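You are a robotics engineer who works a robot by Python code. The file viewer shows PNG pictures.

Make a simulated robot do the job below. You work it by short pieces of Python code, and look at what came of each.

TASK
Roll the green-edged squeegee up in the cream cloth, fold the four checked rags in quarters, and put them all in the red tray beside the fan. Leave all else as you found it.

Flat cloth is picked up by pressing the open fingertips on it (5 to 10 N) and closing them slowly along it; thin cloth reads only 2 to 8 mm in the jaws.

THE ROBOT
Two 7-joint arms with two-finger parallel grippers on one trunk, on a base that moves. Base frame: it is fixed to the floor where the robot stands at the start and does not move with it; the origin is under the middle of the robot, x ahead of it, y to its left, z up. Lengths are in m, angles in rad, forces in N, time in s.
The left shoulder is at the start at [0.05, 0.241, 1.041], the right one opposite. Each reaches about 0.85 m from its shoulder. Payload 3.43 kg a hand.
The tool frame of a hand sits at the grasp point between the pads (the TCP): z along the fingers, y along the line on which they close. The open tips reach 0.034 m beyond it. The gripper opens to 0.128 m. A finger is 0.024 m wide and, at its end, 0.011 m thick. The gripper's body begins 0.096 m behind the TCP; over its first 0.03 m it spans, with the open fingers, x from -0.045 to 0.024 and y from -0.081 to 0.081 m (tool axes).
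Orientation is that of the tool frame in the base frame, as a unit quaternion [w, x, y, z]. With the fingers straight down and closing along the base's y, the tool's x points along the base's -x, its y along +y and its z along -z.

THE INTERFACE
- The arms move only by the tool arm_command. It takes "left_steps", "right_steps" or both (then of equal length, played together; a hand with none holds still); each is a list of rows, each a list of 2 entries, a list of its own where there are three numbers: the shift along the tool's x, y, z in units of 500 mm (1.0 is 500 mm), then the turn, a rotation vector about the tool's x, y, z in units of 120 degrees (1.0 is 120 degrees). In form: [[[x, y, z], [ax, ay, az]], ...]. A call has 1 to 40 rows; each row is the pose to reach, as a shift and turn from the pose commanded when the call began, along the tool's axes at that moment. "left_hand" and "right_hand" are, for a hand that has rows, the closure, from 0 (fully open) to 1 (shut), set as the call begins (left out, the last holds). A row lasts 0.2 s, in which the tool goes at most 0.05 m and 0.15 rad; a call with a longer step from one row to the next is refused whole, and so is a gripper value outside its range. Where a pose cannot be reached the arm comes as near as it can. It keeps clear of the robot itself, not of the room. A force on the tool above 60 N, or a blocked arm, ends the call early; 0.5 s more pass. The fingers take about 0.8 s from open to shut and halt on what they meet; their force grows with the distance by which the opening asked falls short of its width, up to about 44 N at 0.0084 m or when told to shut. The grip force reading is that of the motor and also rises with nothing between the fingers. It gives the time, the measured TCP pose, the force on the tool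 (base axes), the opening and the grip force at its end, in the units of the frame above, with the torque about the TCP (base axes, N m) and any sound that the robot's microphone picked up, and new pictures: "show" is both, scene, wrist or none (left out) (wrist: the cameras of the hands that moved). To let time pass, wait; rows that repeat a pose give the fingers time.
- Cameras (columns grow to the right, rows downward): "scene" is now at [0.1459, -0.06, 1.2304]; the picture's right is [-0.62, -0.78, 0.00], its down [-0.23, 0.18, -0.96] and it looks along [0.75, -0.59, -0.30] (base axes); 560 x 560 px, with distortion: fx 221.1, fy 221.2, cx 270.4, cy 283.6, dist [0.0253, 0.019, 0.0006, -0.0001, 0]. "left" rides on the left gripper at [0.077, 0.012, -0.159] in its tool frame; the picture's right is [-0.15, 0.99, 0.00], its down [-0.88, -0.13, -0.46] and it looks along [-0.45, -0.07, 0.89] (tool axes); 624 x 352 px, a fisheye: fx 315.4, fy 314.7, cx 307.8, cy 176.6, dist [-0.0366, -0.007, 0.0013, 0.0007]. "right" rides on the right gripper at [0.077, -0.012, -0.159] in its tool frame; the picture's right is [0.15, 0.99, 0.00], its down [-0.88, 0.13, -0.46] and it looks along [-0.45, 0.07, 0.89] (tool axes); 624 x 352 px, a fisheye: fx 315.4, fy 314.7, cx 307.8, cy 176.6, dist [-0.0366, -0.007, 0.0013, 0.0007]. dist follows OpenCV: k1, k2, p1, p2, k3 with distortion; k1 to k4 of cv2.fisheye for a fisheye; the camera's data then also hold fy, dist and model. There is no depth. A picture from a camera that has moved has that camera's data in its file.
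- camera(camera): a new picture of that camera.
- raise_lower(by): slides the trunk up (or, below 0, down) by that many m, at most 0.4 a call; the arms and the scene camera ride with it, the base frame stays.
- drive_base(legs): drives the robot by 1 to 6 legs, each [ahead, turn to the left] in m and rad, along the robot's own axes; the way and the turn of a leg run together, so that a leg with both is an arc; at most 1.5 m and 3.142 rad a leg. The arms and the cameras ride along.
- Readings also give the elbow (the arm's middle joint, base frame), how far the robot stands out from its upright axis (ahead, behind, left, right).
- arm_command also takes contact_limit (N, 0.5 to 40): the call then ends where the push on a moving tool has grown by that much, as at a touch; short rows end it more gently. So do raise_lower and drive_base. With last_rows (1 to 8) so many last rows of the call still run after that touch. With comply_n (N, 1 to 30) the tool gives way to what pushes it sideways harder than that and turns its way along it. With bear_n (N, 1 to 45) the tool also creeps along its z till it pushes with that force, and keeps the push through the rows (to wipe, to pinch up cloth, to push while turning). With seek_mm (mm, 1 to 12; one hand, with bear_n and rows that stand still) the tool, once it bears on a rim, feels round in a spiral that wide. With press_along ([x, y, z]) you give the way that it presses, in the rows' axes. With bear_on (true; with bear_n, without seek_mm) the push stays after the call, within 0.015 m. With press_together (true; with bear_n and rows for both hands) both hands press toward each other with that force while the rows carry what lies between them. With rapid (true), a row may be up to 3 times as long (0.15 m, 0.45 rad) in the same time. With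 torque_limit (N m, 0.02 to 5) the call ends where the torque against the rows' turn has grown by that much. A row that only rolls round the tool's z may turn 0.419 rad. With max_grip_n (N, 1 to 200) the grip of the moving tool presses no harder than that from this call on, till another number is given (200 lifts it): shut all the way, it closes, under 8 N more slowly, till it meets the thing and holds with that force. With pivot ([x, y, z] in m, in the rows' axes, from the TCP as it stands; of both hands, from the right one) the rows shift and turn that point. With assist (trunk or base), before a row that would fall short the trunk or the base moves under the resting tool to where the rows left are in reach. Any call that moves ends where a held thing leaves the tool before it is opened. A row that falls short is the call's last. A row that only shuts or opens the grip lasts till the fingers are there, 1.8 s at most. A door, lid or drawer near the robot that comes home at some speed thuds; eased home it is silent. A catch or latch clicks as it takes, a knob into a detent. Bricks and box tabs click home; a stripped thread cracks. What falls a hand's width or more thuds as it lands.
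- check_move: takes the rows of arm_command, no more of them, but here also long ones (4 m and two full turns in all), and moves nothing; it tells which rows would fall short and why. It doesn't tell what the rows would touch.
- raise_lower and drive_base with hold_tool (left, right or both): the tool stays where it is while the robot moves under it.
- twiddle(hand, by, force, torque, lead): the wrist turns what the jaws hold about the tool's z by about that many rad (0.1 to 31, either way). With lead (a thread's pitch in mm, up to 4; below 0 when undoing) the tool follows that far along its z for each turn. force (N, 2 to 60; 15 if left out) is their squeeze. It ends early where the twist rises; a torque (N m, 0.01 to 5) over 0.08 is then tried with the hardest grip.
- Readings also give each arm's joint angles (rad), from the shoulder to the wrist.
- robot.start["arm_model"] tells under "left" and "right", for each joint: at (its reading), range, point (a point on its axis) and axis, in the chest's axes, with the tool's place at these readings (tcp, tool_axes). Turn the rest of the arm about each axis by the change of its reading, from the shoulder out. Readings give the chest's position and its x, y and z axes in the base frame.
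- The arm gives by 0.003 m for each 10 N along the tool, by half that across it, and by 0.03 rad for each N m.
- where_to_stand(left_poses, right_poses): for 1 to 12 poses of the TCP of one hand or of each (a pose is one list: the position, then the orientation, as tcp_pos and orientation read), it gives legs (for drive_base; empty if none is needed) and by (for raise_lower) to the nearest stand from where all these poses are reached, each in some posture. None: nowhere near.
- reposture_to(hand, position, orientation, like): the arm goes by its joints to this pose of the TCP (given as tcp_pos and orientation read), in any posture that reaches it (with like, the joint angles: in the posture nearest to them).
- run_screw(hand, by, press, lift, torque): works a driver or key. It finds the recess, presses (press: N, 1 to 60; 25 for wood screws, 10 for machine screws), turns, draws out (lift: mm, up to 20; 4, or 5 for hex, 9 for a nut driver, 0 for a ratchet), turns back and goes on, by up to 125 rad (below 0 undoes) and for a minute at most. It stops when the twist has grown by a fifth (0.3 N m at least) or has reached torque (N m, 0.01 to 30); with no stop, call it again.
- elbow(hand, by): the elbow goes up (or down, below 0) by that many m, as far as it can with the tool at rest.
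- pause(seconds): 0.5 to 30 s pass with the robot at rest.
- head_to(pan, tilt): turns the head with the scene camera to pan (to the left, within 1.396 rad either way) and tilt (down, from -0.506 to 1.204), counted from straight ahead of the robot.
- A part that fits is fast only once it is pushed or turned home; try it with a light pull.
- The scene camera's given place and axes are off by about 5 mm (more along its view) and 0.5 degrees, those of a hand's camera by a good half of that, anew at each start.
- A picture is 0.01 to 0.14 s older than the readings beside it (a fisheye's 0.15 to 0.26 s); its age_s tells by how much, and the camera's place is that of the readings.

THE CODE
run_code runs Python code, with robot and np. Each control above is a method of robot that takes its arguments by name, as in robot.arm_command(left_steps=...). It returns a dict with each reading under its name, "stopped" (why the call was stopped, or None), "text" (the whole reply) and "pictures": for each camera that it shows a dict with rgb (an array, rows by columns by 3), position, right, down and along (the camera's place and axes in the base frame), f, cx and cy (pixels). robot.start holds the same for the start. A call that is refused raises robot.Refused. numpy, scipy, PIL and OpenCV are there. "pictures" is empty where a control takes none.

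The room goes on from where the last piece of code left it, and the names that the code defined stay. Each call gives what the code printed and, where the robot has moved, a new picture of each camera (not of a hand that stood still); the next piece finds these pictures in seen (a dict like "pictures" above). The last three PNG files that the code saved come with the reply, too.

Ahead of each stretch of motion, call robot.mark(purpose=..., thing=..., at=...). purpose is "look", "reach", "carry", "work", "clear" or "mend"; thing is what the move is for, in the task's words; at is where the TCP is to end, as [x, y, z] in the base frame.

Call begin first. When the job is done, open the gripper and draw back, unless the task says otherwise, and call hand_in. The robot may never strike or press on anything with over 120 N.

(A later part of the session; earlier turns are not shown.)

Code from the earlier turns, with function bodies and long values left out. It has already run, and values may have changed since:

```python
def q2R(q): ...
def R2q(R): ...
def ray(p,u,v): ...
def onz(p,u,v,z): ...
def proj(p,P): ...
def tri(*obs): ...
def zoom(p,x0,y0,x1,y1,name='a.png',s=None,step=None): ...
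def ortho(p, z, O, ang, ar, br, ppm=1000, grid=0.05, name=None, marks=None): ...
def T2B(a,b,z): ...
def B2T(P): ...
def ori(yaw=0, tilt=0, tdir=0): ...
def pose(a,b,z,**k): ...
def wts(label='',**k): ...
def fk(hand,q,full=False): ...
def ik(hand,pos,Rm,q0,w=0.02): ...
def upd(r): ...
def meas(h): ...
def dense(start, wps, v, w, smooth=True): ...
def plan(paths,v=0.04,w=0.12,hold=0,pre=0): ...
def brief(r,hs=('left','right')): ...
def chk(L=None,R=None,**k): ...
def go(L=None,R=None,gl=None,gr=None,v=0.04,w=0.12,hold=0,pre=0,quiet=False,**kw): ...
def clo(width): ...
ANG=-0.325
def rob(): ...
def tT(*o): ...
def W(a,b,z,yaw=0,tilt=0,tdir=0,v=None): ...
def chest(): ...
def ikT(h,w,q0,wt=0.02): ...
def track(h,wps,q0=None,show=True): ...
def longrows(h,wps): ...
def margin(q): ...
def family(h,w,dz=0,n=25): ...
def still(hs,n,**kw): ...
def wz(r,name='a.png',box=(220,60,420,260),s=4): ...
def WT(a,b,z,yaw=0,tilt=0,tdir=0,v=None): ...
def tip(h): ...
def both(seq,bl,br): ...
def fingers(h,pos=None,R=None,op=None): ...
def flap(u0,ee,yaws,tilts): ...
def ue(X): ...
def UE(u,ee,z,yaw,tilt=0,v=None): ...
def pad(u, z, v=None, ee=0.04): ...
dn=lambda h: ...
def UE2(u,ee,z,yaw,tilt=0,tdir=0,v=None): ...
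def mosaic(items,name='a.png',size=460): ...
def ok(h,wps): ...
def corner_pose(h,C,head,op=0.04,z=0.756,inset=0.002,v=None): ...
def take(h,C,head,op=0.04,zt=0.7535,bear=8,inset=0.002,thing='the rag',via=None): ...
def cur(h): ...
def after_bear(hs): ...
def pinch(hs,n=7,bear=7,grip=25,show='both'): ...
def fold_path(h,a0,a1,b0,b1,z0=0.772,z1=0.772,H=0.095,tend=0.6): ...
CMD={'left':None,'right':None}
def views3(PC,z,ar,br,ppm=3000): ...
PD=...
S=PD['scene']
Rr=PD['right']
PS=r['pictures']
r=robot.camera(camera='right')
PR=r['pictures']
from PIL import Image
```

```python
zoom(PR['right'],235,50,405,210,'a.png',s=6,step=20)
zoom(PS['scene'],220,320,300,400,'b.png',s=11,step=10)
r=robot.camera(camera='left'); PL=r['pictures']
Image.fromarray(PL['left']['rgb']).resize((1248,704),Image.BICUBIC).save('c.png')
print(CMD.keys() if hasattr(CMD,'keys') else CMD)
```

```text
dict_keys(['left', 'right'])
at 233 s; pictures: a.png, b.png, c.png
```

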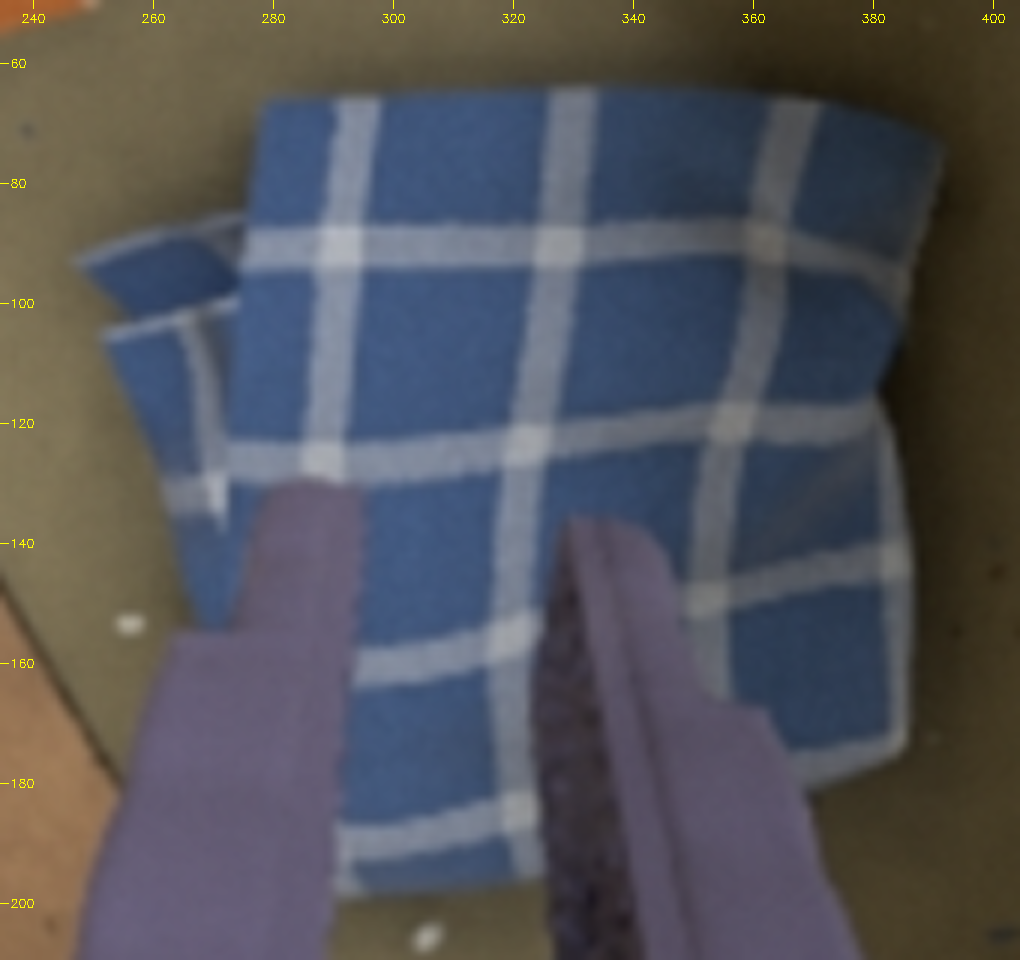

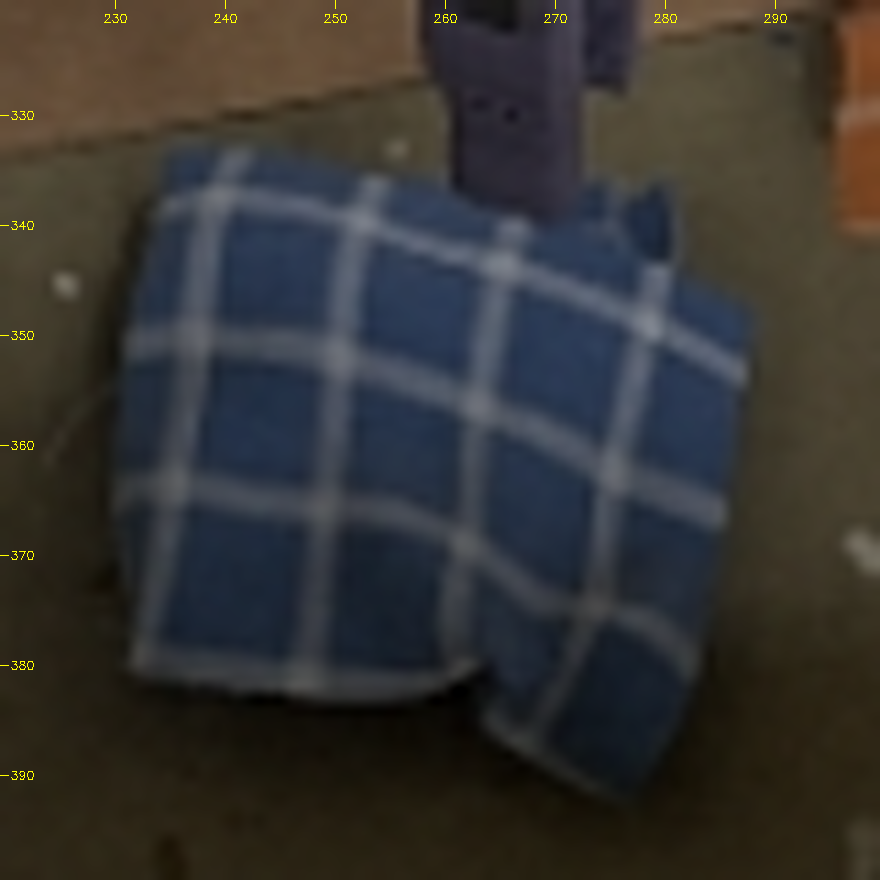

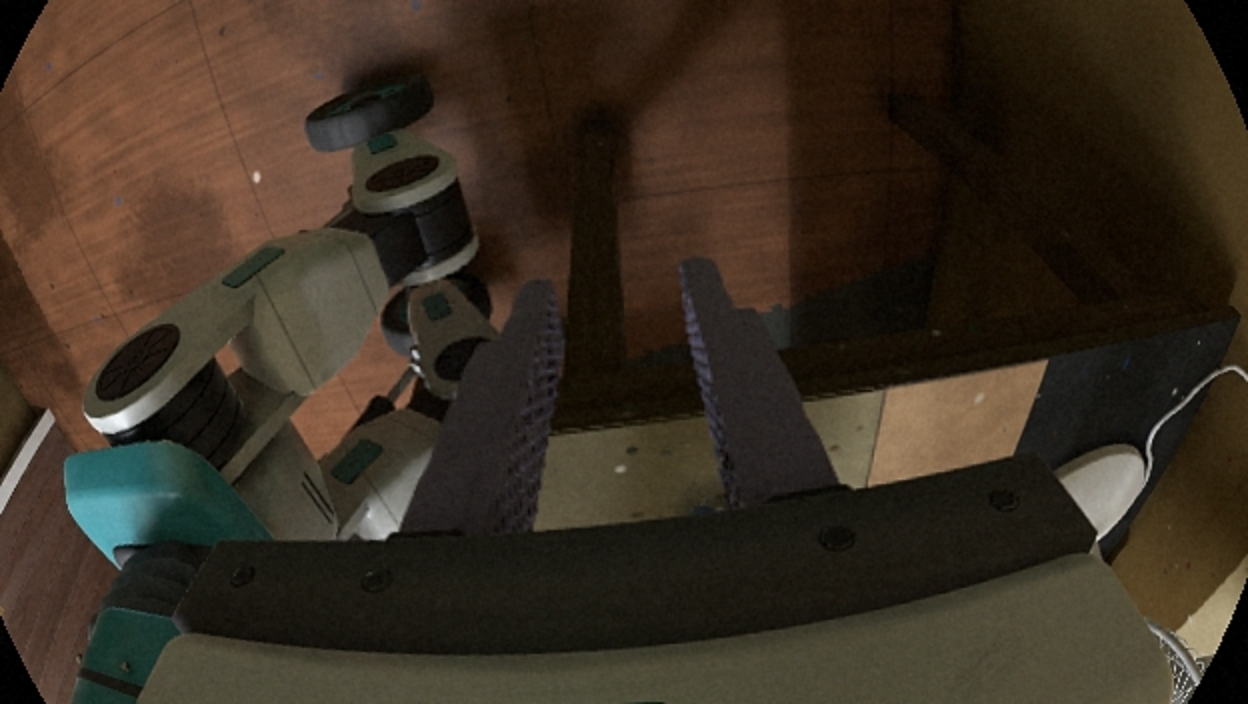

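```python
R_,S_=PR['right'],PS['scene']
for n,o in dict(top=((279,66),(288,347.5)),spO=((391,74),(277,392)),spC=((385,174),(231.5,380)),low=((247,93),(281,336.5)),x1=((292,90.5),(278.7,349)),x2=((327,90),(275,362.5)),x3=((362,89.5),(273.5,374.5)),x4=((323,124),(263,356.5)),x5=((357,120),(261.5,369)),x6=((320,156),(250.5,352)),x7=((352,149.5),(249.3,365.5))).items():
    print(n,tT((R_,*o[0]),(S_,*o[1])))
```

```text
top (array([1.1983, 0.4684, 0.7541]), [0.0003, 0.0003])
spO (array([1.0989, 0.5204, 0.7498]), [0.0005, 0.0005])
spC (array([1.1432, 0.6196, 0.7585]), [0.0006, 0.0006])
low (array([1.2404, 0.4785, 0.7448]), [0.0022, 0.0022])
x1 (array([1.1961, 0.4947, 0.7609]), [0.0011, 0.0011])
x2 (array([1.1658, 0.5104, 0.7534]), [0.0003, 0.0003])
x3 (array([1.134 , 0.5212, 0.7628]), [0.0005, 0.0005])
x4 (array([1.1826, 0.5379, 0.7639]), [0.0008, 0.0008])
x5 (array([1.1504, 0.5468, 0.7676]), [0.0003, 0.0003])
x6 (array([1.1986, 0.5668, 0.7679]), [0.0007, 0.0007])
x7 (array([1.1662, 0.5745, 0.7653]), [0.0009, 0.0009])
at 233 s; pictures: none, as the robot has not moved
```

```python
robot.mark(purpose='work',thing='the blue checked rag',at=list(map(float,T2B(1.216,0.468,0.7535+0.034))))
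r=go(R=[WT(1.187,0.476,0.79,1.05),WT(1.187,0.474,0.7565,1.05,v=0.02)],gr=1.0,max_grip_n=25)
r=still(['right'],3,bear_n=6)
after_bear(['right']); print(tip('right'))
z=tip('right')[2]
r=go(R=[WT(1.217,0.468,z,1.05,v=0.01)],bear_n=6,hold=1,show='both')
after_bear(['right']); print(tip('right'))
PC=r['pictures']
ortho(PC['scene'],0.757,(0,0),ANG,(1.06,1.30),(0.42,0.66),3500,0.02,'o1.png')
ortho(PC['right'],0.757,(0,0),ANG,(1.06,1.30),(0.42,0.66),3500,0.02,'o2.png')
```

```text
t=234.1
  right T=[1.1859 0.4729 0.7884] F=[-1.6  0.1 -0.9] open=0.0000 gf=23.5 q=[ 1.16  0.57 -1.46  1.84  1.21 -1.56  0.21]
  > right joints allow a turn about the tool's z of: [2.967, -3.316]
  > stops so far: 1
t=234.9
  right T=[1.1859 0.4731 0.7875] F=[-1.5 -0.2  8.8] open=0.0000 gf=22.5 q=[ 1.16  0.57 -1.46  1.84  1.2  -1.55  0.21]
  > right joints allow a turn about the tool's z of: [3.142, -3.316]
  > stops so far: 1
[1.1858 0.473  0.7535]
t=236.3
  right T=[1.2165 0.4685 0.7876] F=[-2.6  2.6  4.8] open=0.0000 gf=23.5 q=[ 1.17  0.55 -1.44  1.72  1.23 -1.54  0.12]
  > right joints allow a turn about the tool's z of: [3.142, -3.142]
  > stops so far: 1
[1.2164 0.4684 0.7536]
at 236 s; pictures: scene, right, o1.png, o2.png
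```

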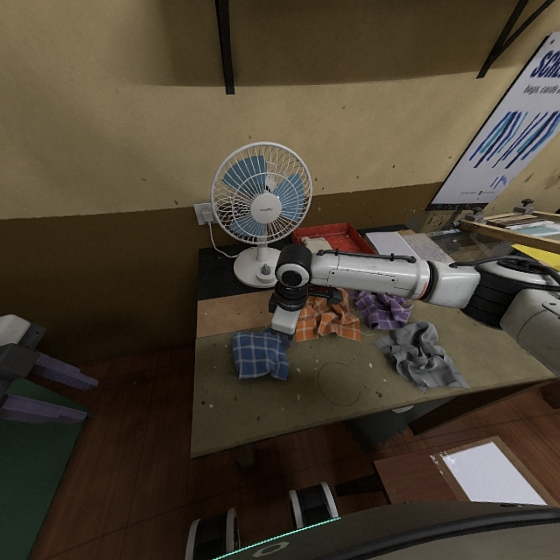

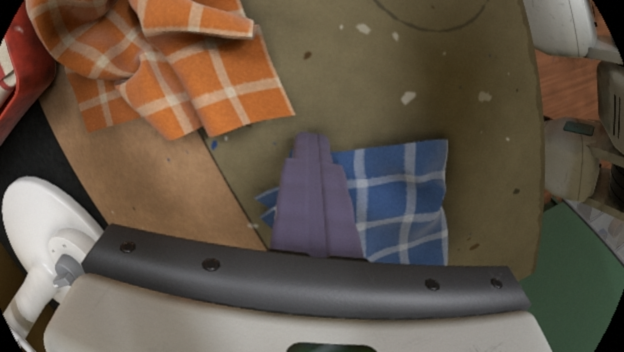

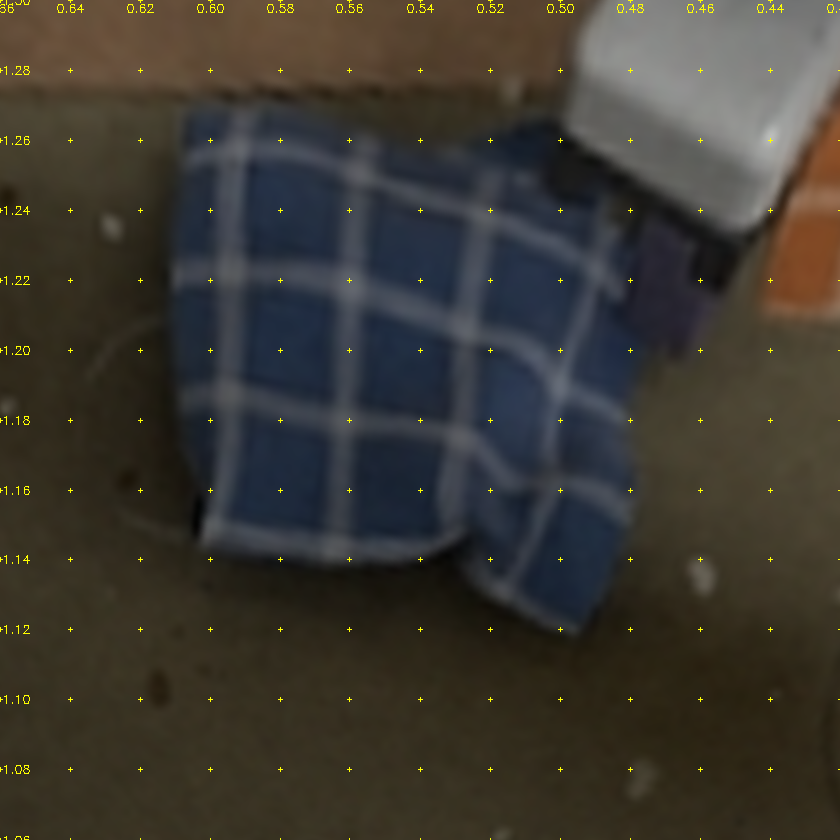

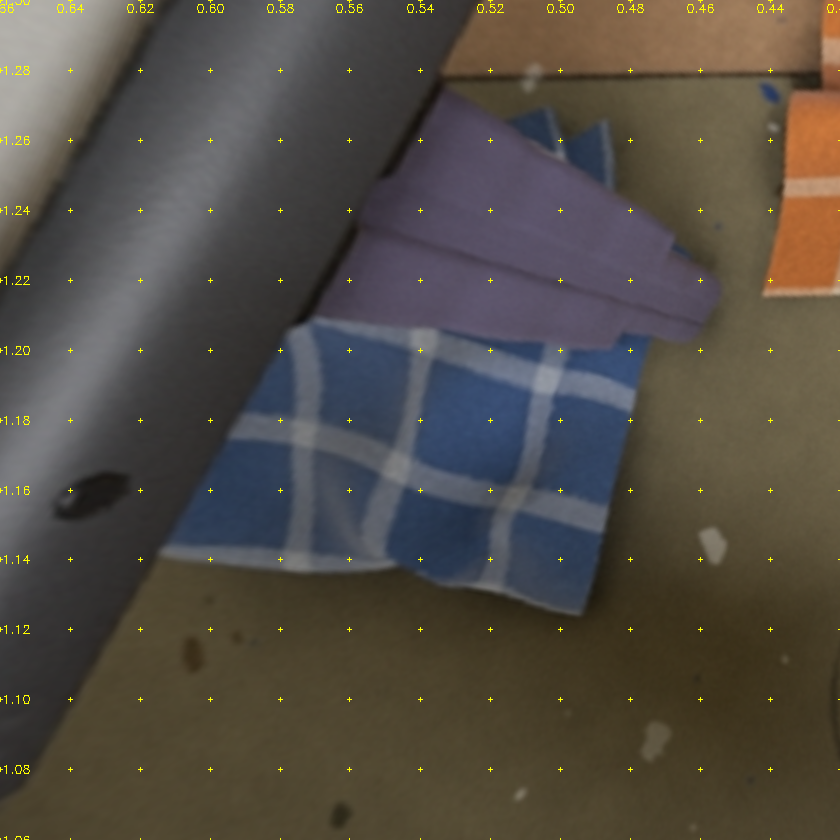

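```python
Lw=[WT(1.195,0.63,0.80,-1.571,0.3,-1.571),WT(1.205,0.589,0.78,-1.571,0.35,-1.571),WT(1.205,0.589,0.763,-1.571,0.35,-1.571,v=0.015)]
print(chk(L=Lw))
```

```text
10 rows: every row is in reach
{'stopped': None, 'text': 'every row is in reach', 'every row is in reach': '', 'pictures': {}}
at 236 s; pictures: scene
```

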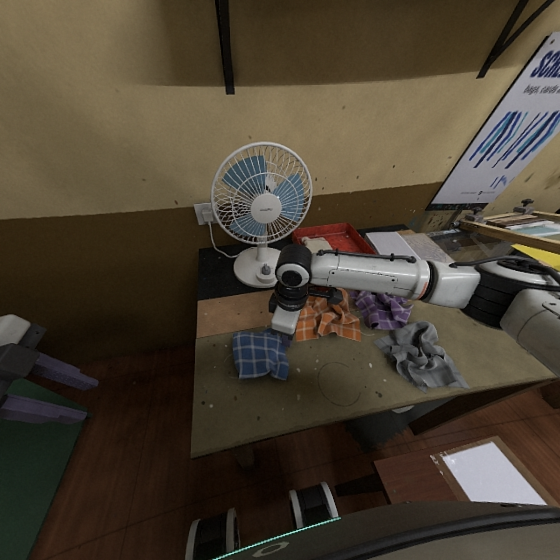

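```python
robot.mark(purpose='work',thing='the blue checked rag',at=list(map(float,T2B(1.205,0.6,0.793))))
r=go(L=Lw,gl=clo(0.05),max_grip_n=200)
print(tip('left'))
r=still(['left'],2,bear_n=5); after_bear(['left']); print(tip('left'))
robot.mark(purpose='work',thing='the blue checked rag',at=list(map(float,T2B(1.25,0.469,0.7875))))
z=tip('right')[2]
r=go(R=[WT(1.249,0.468,z,1.2,v=0.01)],bear_n=6,hold=1,show='both')
after_bear(['right']); print(tip('right'))
PC=r['pictures']
ortho(PC['scene'],0.757,(0,0),ANG,(1.08,1.32),(0.42,0.66),3500,0.02,'o1.png')
ortho(PC['right'],0.757,(0,0),ANG,(1.08,1.32),(0.42,0.66),3500,0.02,'o2.png')
```

```text
t=238.7
  left T=[1.2045 0.6012 0.796 ] F=[-0.2  0.4  2.1] open=0.0504 gf=0.0 q=[ 1.46  0.48 -1.84  1.74  1.52 -0.94 -0.32]
  > left joints allow a turn about the tool's z of: [2.618, -3.316]
  > stops so far: 1
[1.2045 0.5895 0.7641]
t=239.6
  left T=[1.2045 0.6004 0.7941] F=[-0.2  0.2  2. ] open=0.0504 gf=0.0 q=[ 1.45  0.47 -1.84  1.74  1.52 -0.94 -0.32]
  > left joints allow a turn about the tool's z of: [2.618, -3.316]
  > stops so far: 1
[1.2046 0.5888 0.7622]
t=241.0
  right T=[1.249  0.4676 0.7875] F=[-3.9  0.8  5.2] open=0.0000 gf=22.4 q=[ 1.2   0.51 -1.44  1.6   1.24 -1.51 -0.13]
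  > right joints allow a turn about the tool's z of: [3.491, -2.793]
  > stops so far: 1
[1.2492 0.4678 0.7535]
at 241 s; pictures: scene, right, left, o1.png, o2.png
```

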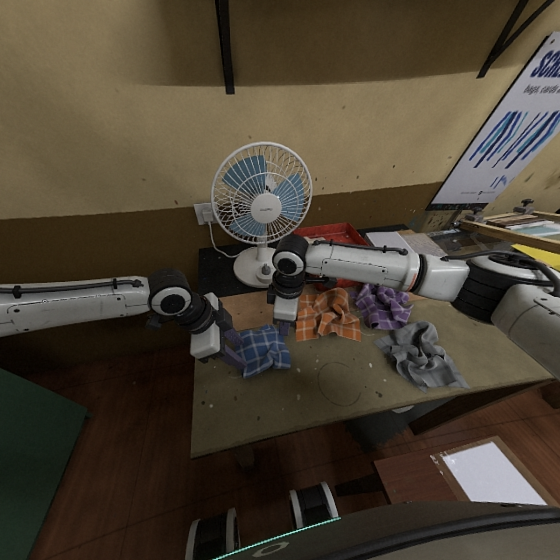

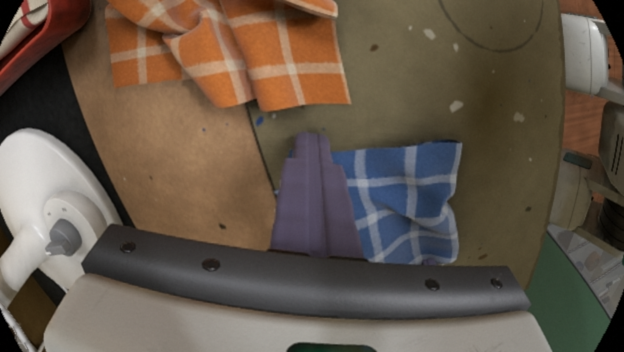

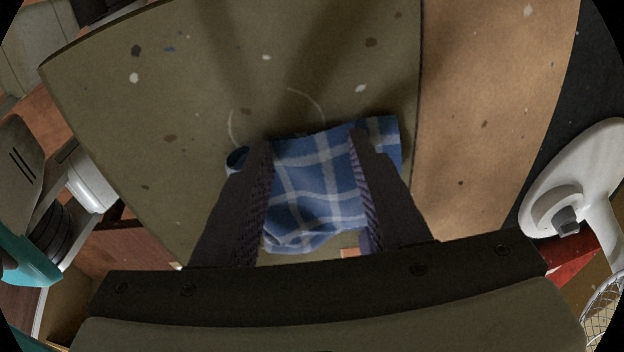

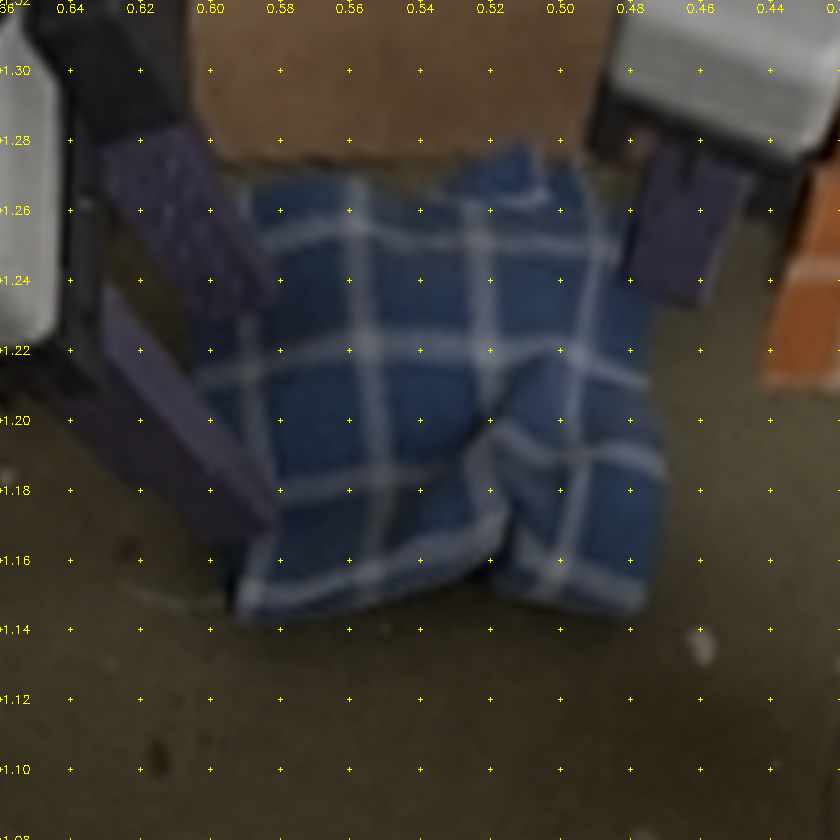

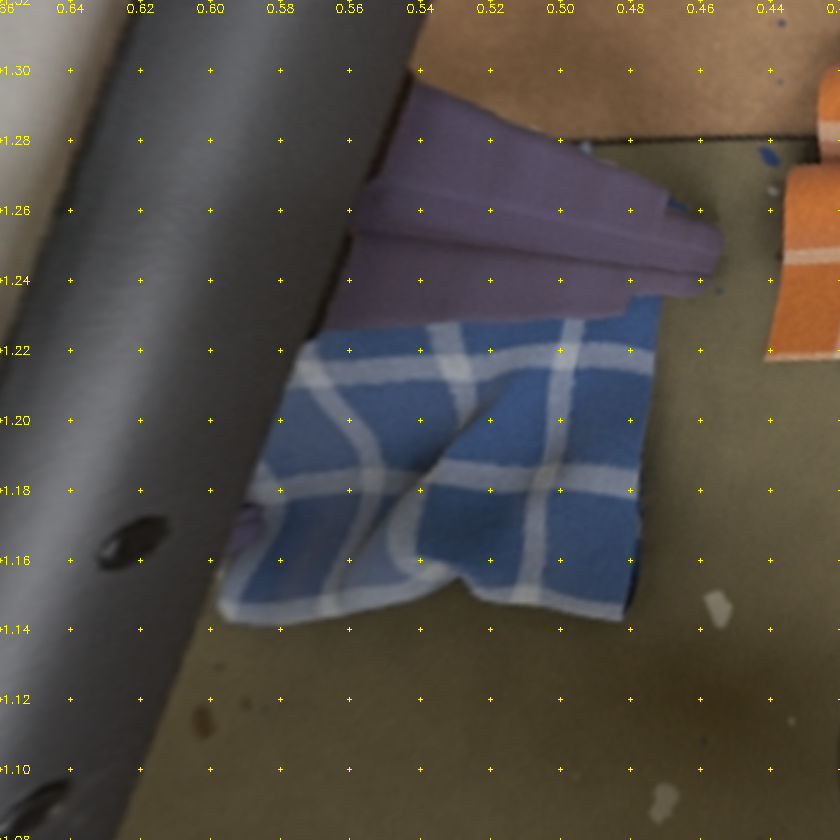

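```python
robot.mark(purpose='clear',thing='the blue checked rag',at=list(map(float,T2B(1.17,0.75,0.88))))
tl=tip('left')
r=go(L=[WT(tl[0],0.597,0.79,-1.571,0.35,-1.571,v=0.02),WT(1.17,0.76,0.85,-1.571,0.2,-1.571)],quiet=True)
Rw=[WT(1.249,0.466,0.785,1.2,v=0.025),WT(1.27,0.40,0.86,0.9,0.1),WT(1.40,0.21,0.88,0.2,0.42),WT(1.50,0.172,0.835,0,0.55)]
print(chk(R=Rw+[WT(1.52,0.172,0.766,0,0.6),WT(1.52,0.2155,0.766,0,0.6)])['text'])
```

```text
18 rows: every row is in reach
every row is in reach
at 243 s; pictures: scene, left
```

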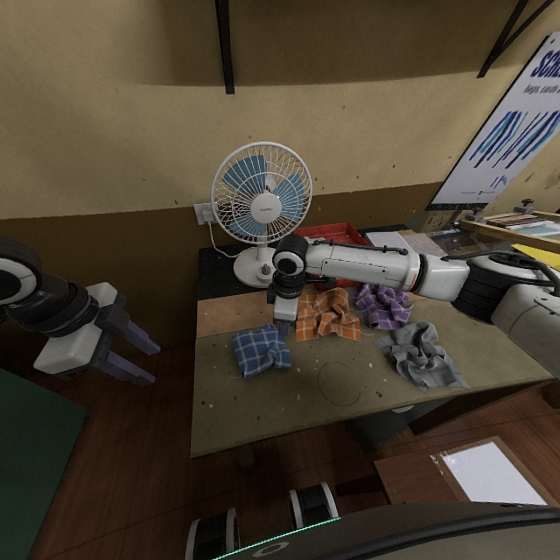

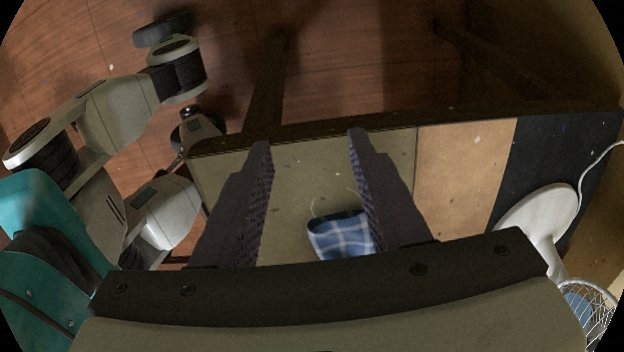

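```python
robot.mark(purpose='reach',thing='the rolled squeegee',at=list(map(float,T2B(1.50,0.172,0.795))))
r=go(R=Rw,hold=1,show='both')
PC=r['pictures']; PT0=PC
ortho(PC['scene'],0.757,(0,0),ANG,(1.08,1.32),(0.42,0.66),3500,0.02,'o1.png')
ortho(PC['right'],0.76,(0,0),ANG,(1.34,1.72),(0.04,0.38),2500,0.02,'o2.png')
Image.fromarray(PC['right']['rgb']).resize((1248,704),Image.BICUBIC).save('a.png')
```

```text
t=246.4
  right T=[1.4815 0.1708 0.8647] F=[-2.3 -1.6  0.5] open=0.0000 gf=23.5 q=[ 1.23  0.73 -1.14  0.91  1.18 -1.03  0.15]
  > right joints allow a turn about the tool's z of: [2.967, -3.142]
  > stops so far: 1
at 246 s; pictures: scene, right, o1.png, o2.png, a.png
```

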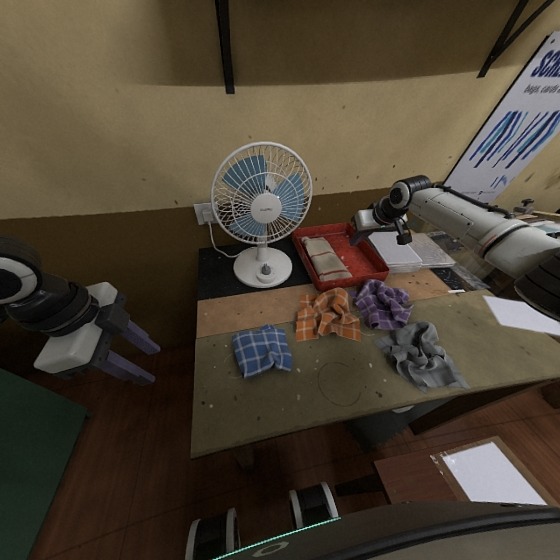

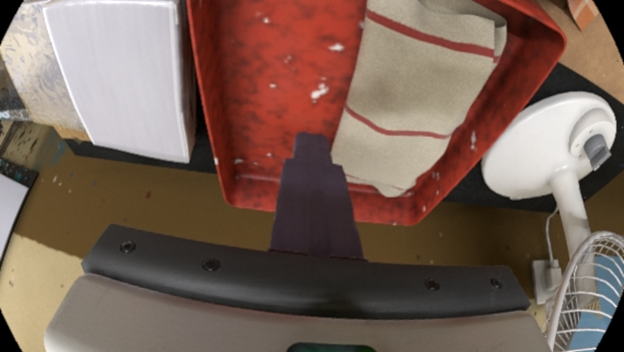

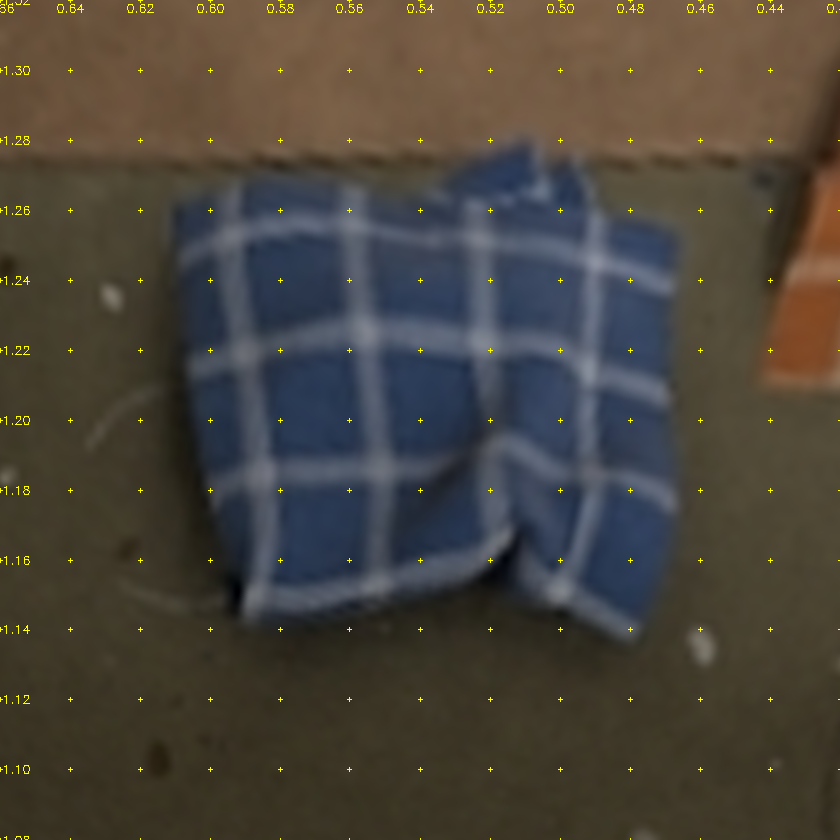

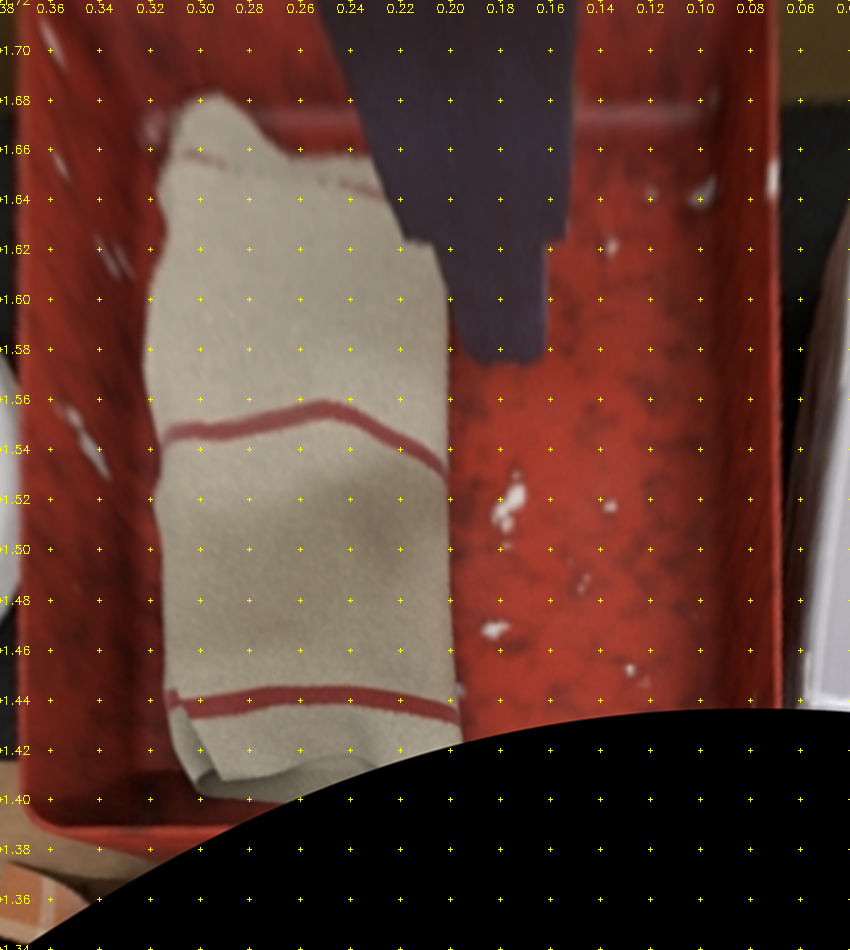

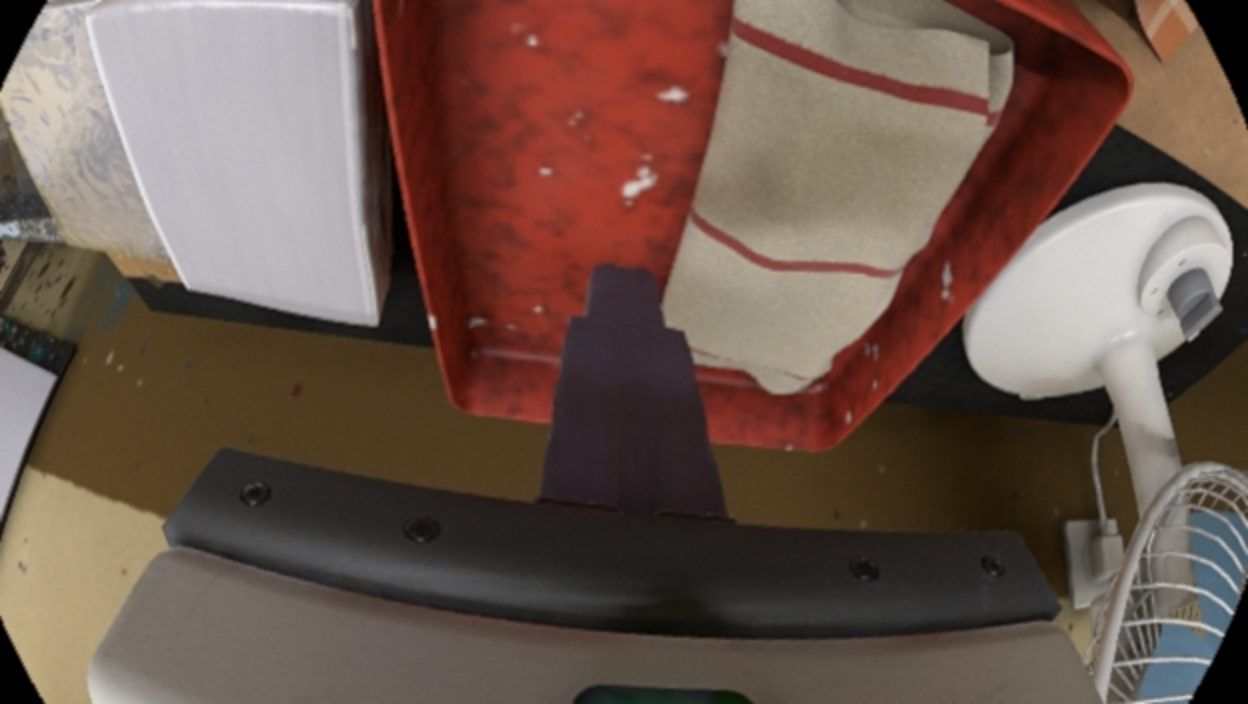

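```python
robot.mark(purpose='work',thing='the rolled squeegee',at=list(map(float,T2B(1.503,0.215,0.793))))
r=go(R=[WT(1.52,0.176,0.785,0,0.58),WT(1.522,0.18,0.765,0,0.58,v=0.015),WT(1.522,0.215,0.765,0,0.58,v=0.009)],hold=1,show='both')
print(tip('right'))
PC=r['pictures']; PT1=PC
ortho(PC['right'],0.76,(0,0),ANG,(1.34,1.72),(0.04,0.38),2500,0.02,'o2.png')
ortho(PC['scene'],0.78,(0,0),ANG,(1.34,1.72),(0.04,0.38),2500,0.02,'o1.png')
ortho(PT0['scene'],0.78,(0,0),ANG,(1.34,1.72),(0.04,0.38),2500,0.02,'o0.png')
```

```text
t=248.4
  right T=[1.5026 0.214  0.794 ] F=[-2.2 -1.9 -1.2] open=0.0000 gf=23.1 q=[ 1.14  0.56 -1.14  0.75  1.09 -0.86  0.18]
  > right joints allow a turn about the tool's z of: [2.967, -3.142]
  > stops so far: 1
[1.5213 0.2138 0.7656]
at 248 s; pictures: scene, right, o2.png, o1.png, o0.png
```

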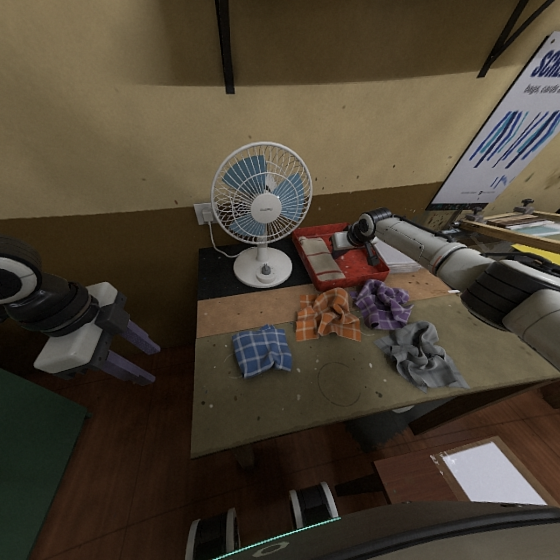

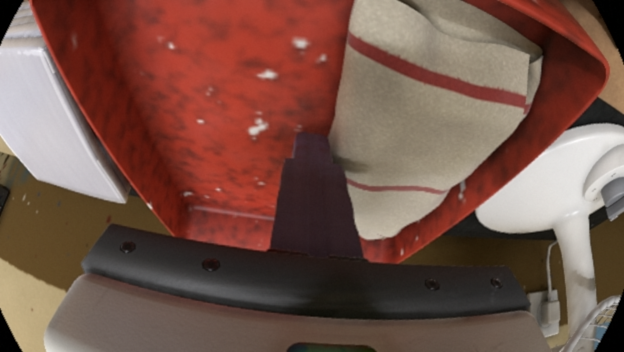

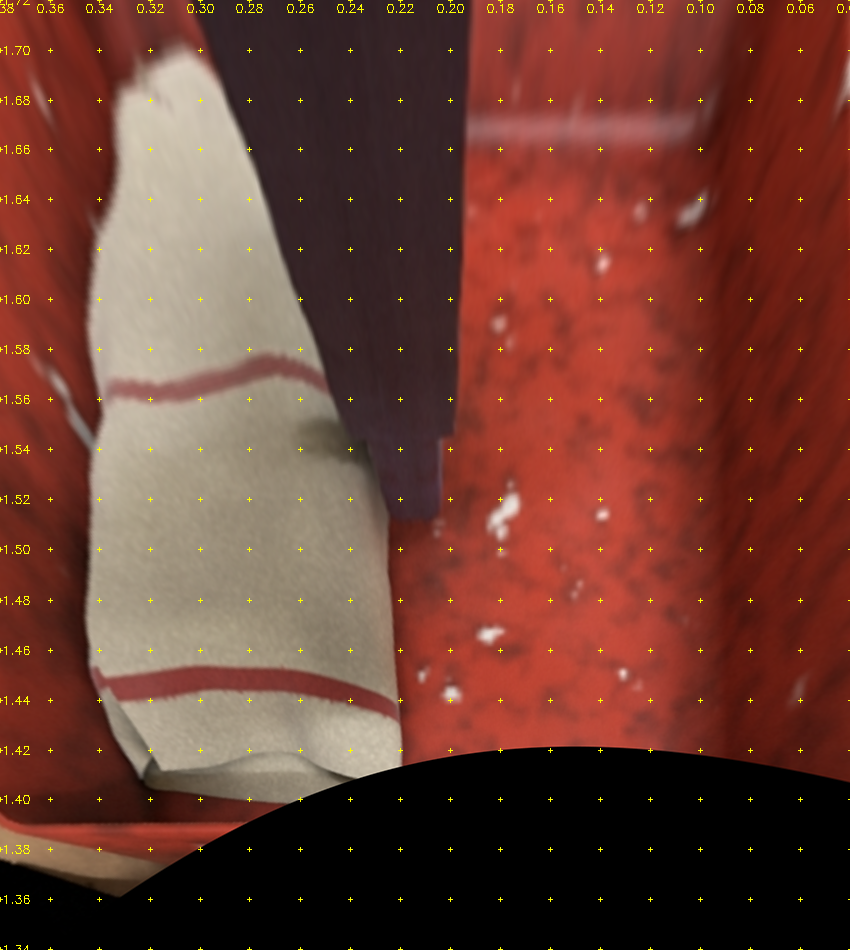

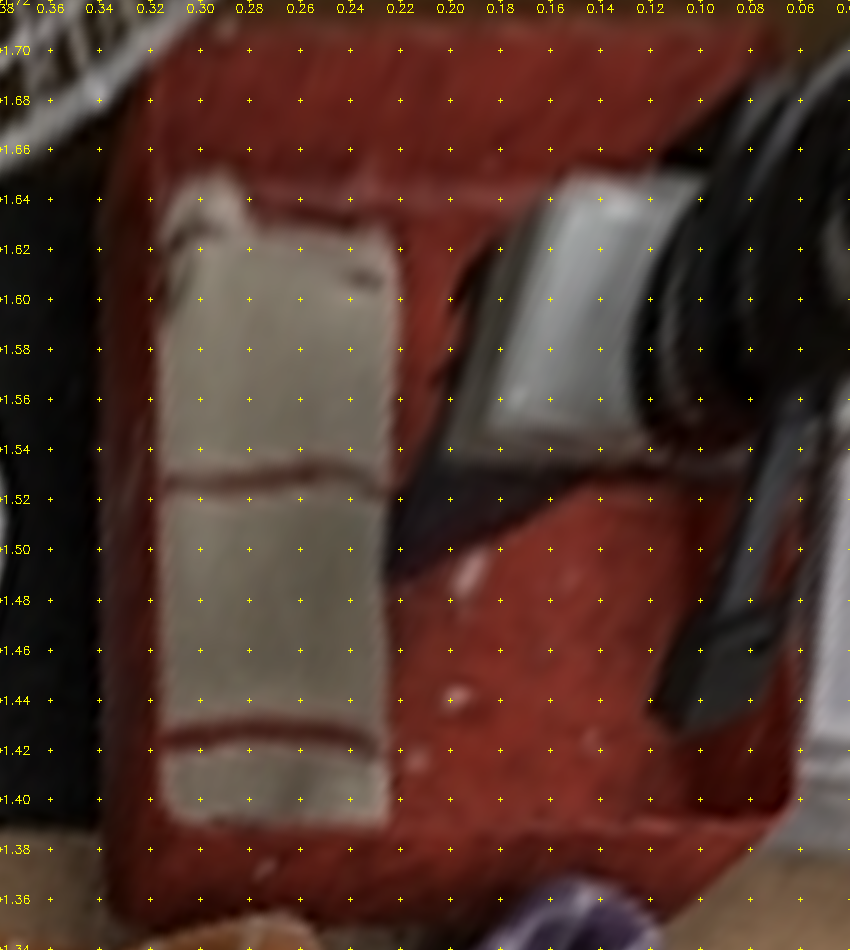

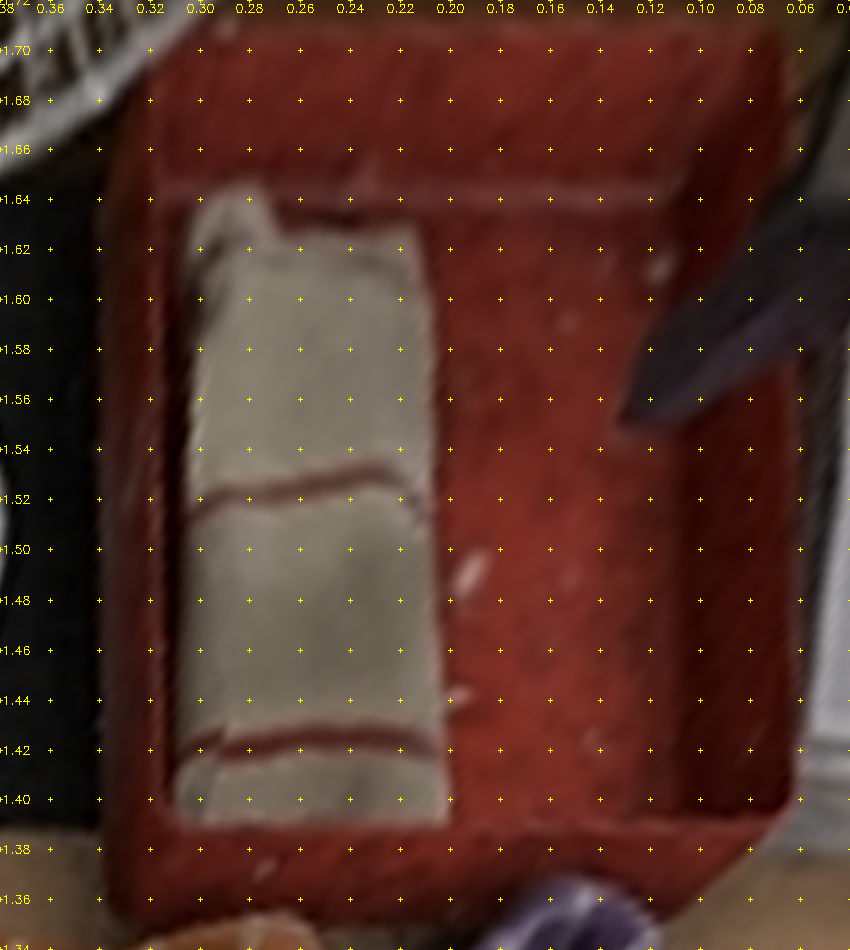

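```python
robot.mark(purpose='reach',thing='the blue checked rag',at=list(map(float,T2B(1.172,0.54,0.79))))
Rw=[WT(1.515,0.203,0.785,0,0.58,v=0.025),WT(1.47,0.2,0.85,0.1,0.5),WT(1.30,0.33,0.87,0.8,0.2),WT(1.19,0.50,0.84,1.45,0.0),WT(1.172,0.54,0.80,1.571,0)]
print(chk(R=Rw)['text'])
r=go(R=Rw[:2],quiet=True)
r=go(R=Rw[2:],gr=clo(0.048),max_grip_n=200,hold=1,show='both')
PC=r['pictures']
ortho(PC['right'],0.76,(0,0),ANG,(1.08,1.32),(0.42,0.66),3500,0.02,'o2.png')
ortho(PC['scene'],0.78,(0,0),ANG,(1.34,1.72),(0.04,0.38),2500,0.02,'o1.png')
```

```text
18 rows: every row is in reach
every row is in reach
t=252.9
  right T=[1.1722 0.5403 0.8332] F=[-0.4 -1.9 -0.2] open=0.0482 gf=0.0 q=[ 1.27  0.38 -1.47  1.83  1.3  -1.63 -0.15]
  > right joints allow a turn about the tool's z of: [3.316, -2.793]
  > stops so far: 1
at 253 s; pictures: scene, right, o2.png, o1.png
```

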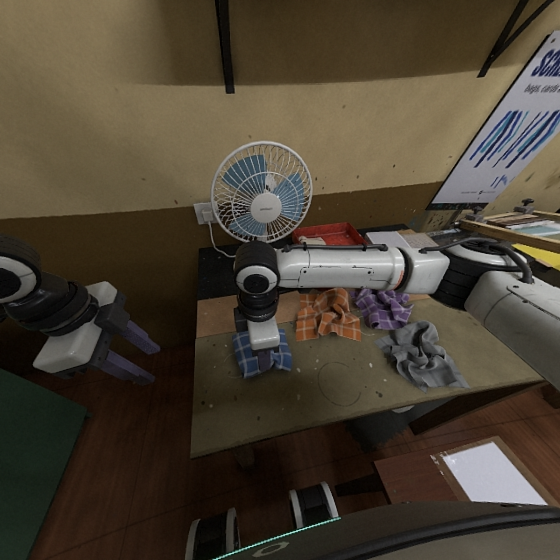

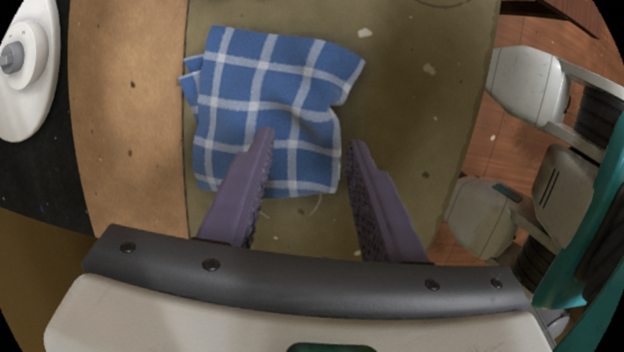

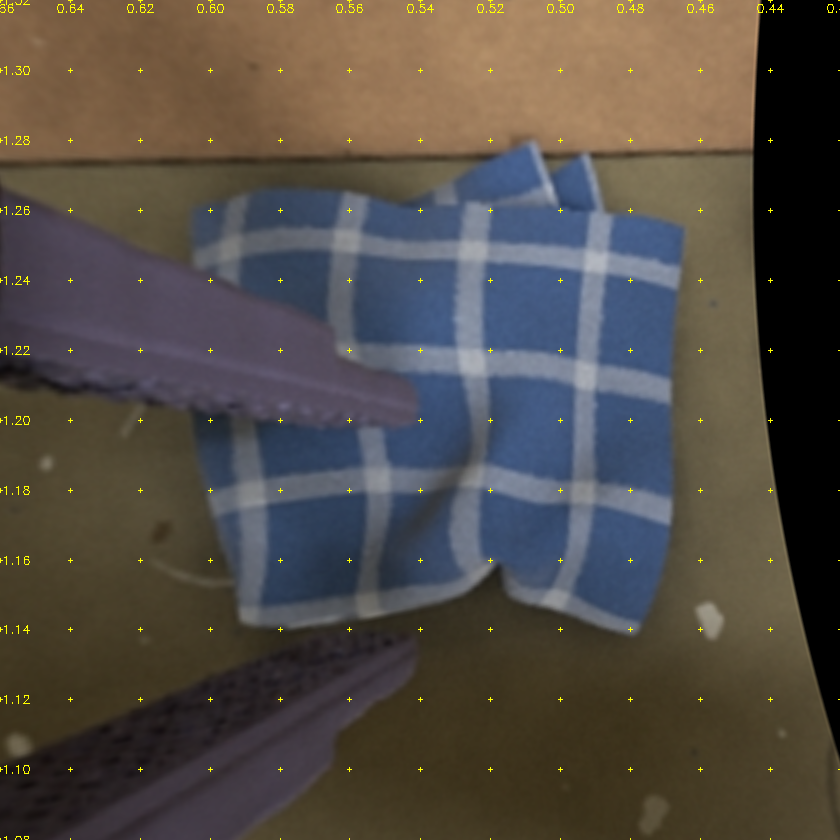

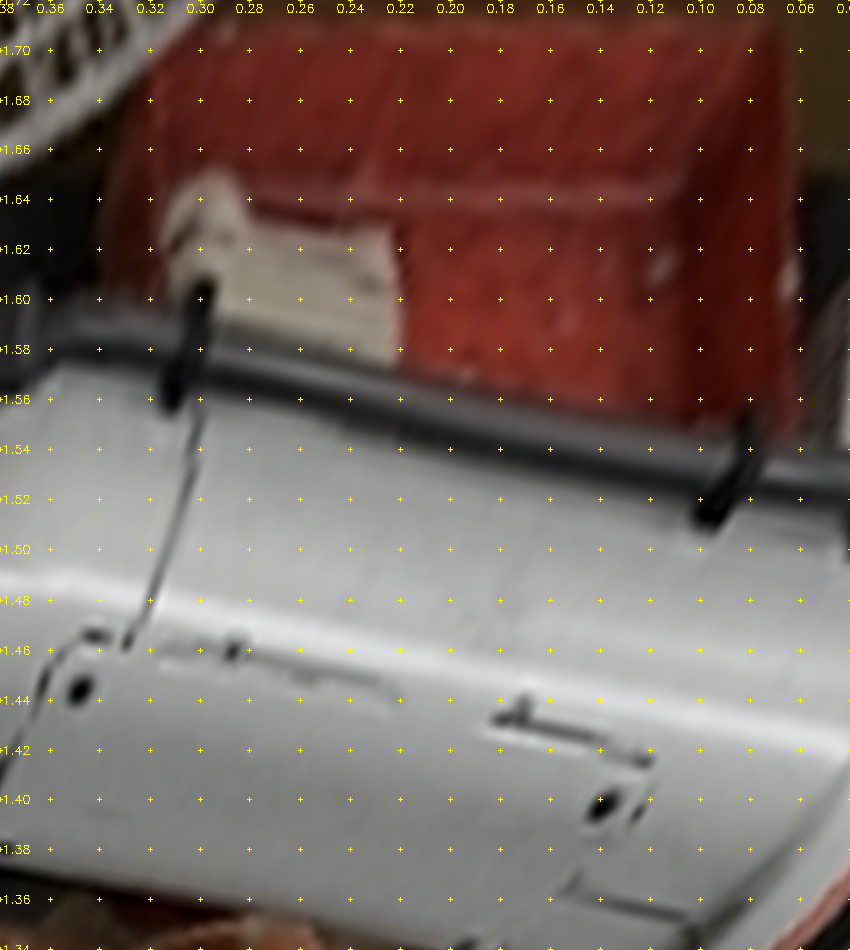

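```python
r=go(R=[WT(1.165,0.541,0.775,1.571,v=0.03),WT(1.165,0.541,0.759,1.571,v=0.015)],quiet=True)
r=still(['right'],3,bear_n=8); after_bear(['right']); print(tip('right'))
r=pinch(['right'],7,8,25)
after_bear(['right']); print(tip('right'))
PC=r['pictures']
ortho(PC['right'],0.76,(0,0),ANG,(1.08,1.32),(0.42,0.66),3500,0.02,'o2.png')
wz(PC,'a.png',box=(200,30,440,260))
```

```text
t=254.5
  right T=[1.1658 0.5415 0.7892] F=[-1.6 -2.1  6.2] open=0.0482 gf=0.3 q=[ 1.2   0.38 -1.53  1.8   1.21 -1.56 -0.14]
  > right joints allow a turn about the tool's z of: [3.491, -2.793]
  > stops so far: 1
[1.166  0.5413 0.7552]
t=256.2
  right T=[1.1657 0.5413 0.7891] F=[-0.6 -0.3  6. ] open=0.0482 gf=0.6 q=[ 1.2   0.38 -1.53  1.81  1.2  -1.56 -0.14]
  > right joints allow a turn about the tool's z of: [3.491, -2.793]
  > stops so far: 1
t=259.1
  right T=[1.1659 0.5415 0.7897] F=[-1.9 -1.2  8.7] open=0.0117 gf=22.8 q=[ 1.2   0.38 -1.52  1.8   1.21 -1.56 -0.16]
  > right joints allow a turn about the tool's z of: [3.491, -2.793]
  > stops so far: 1
right tip [1.1658 0.5414 0.7557]
[1.1658 0.5414 0.7557]
at 260 s; pictures: scene, right, o2.png, a.png
```

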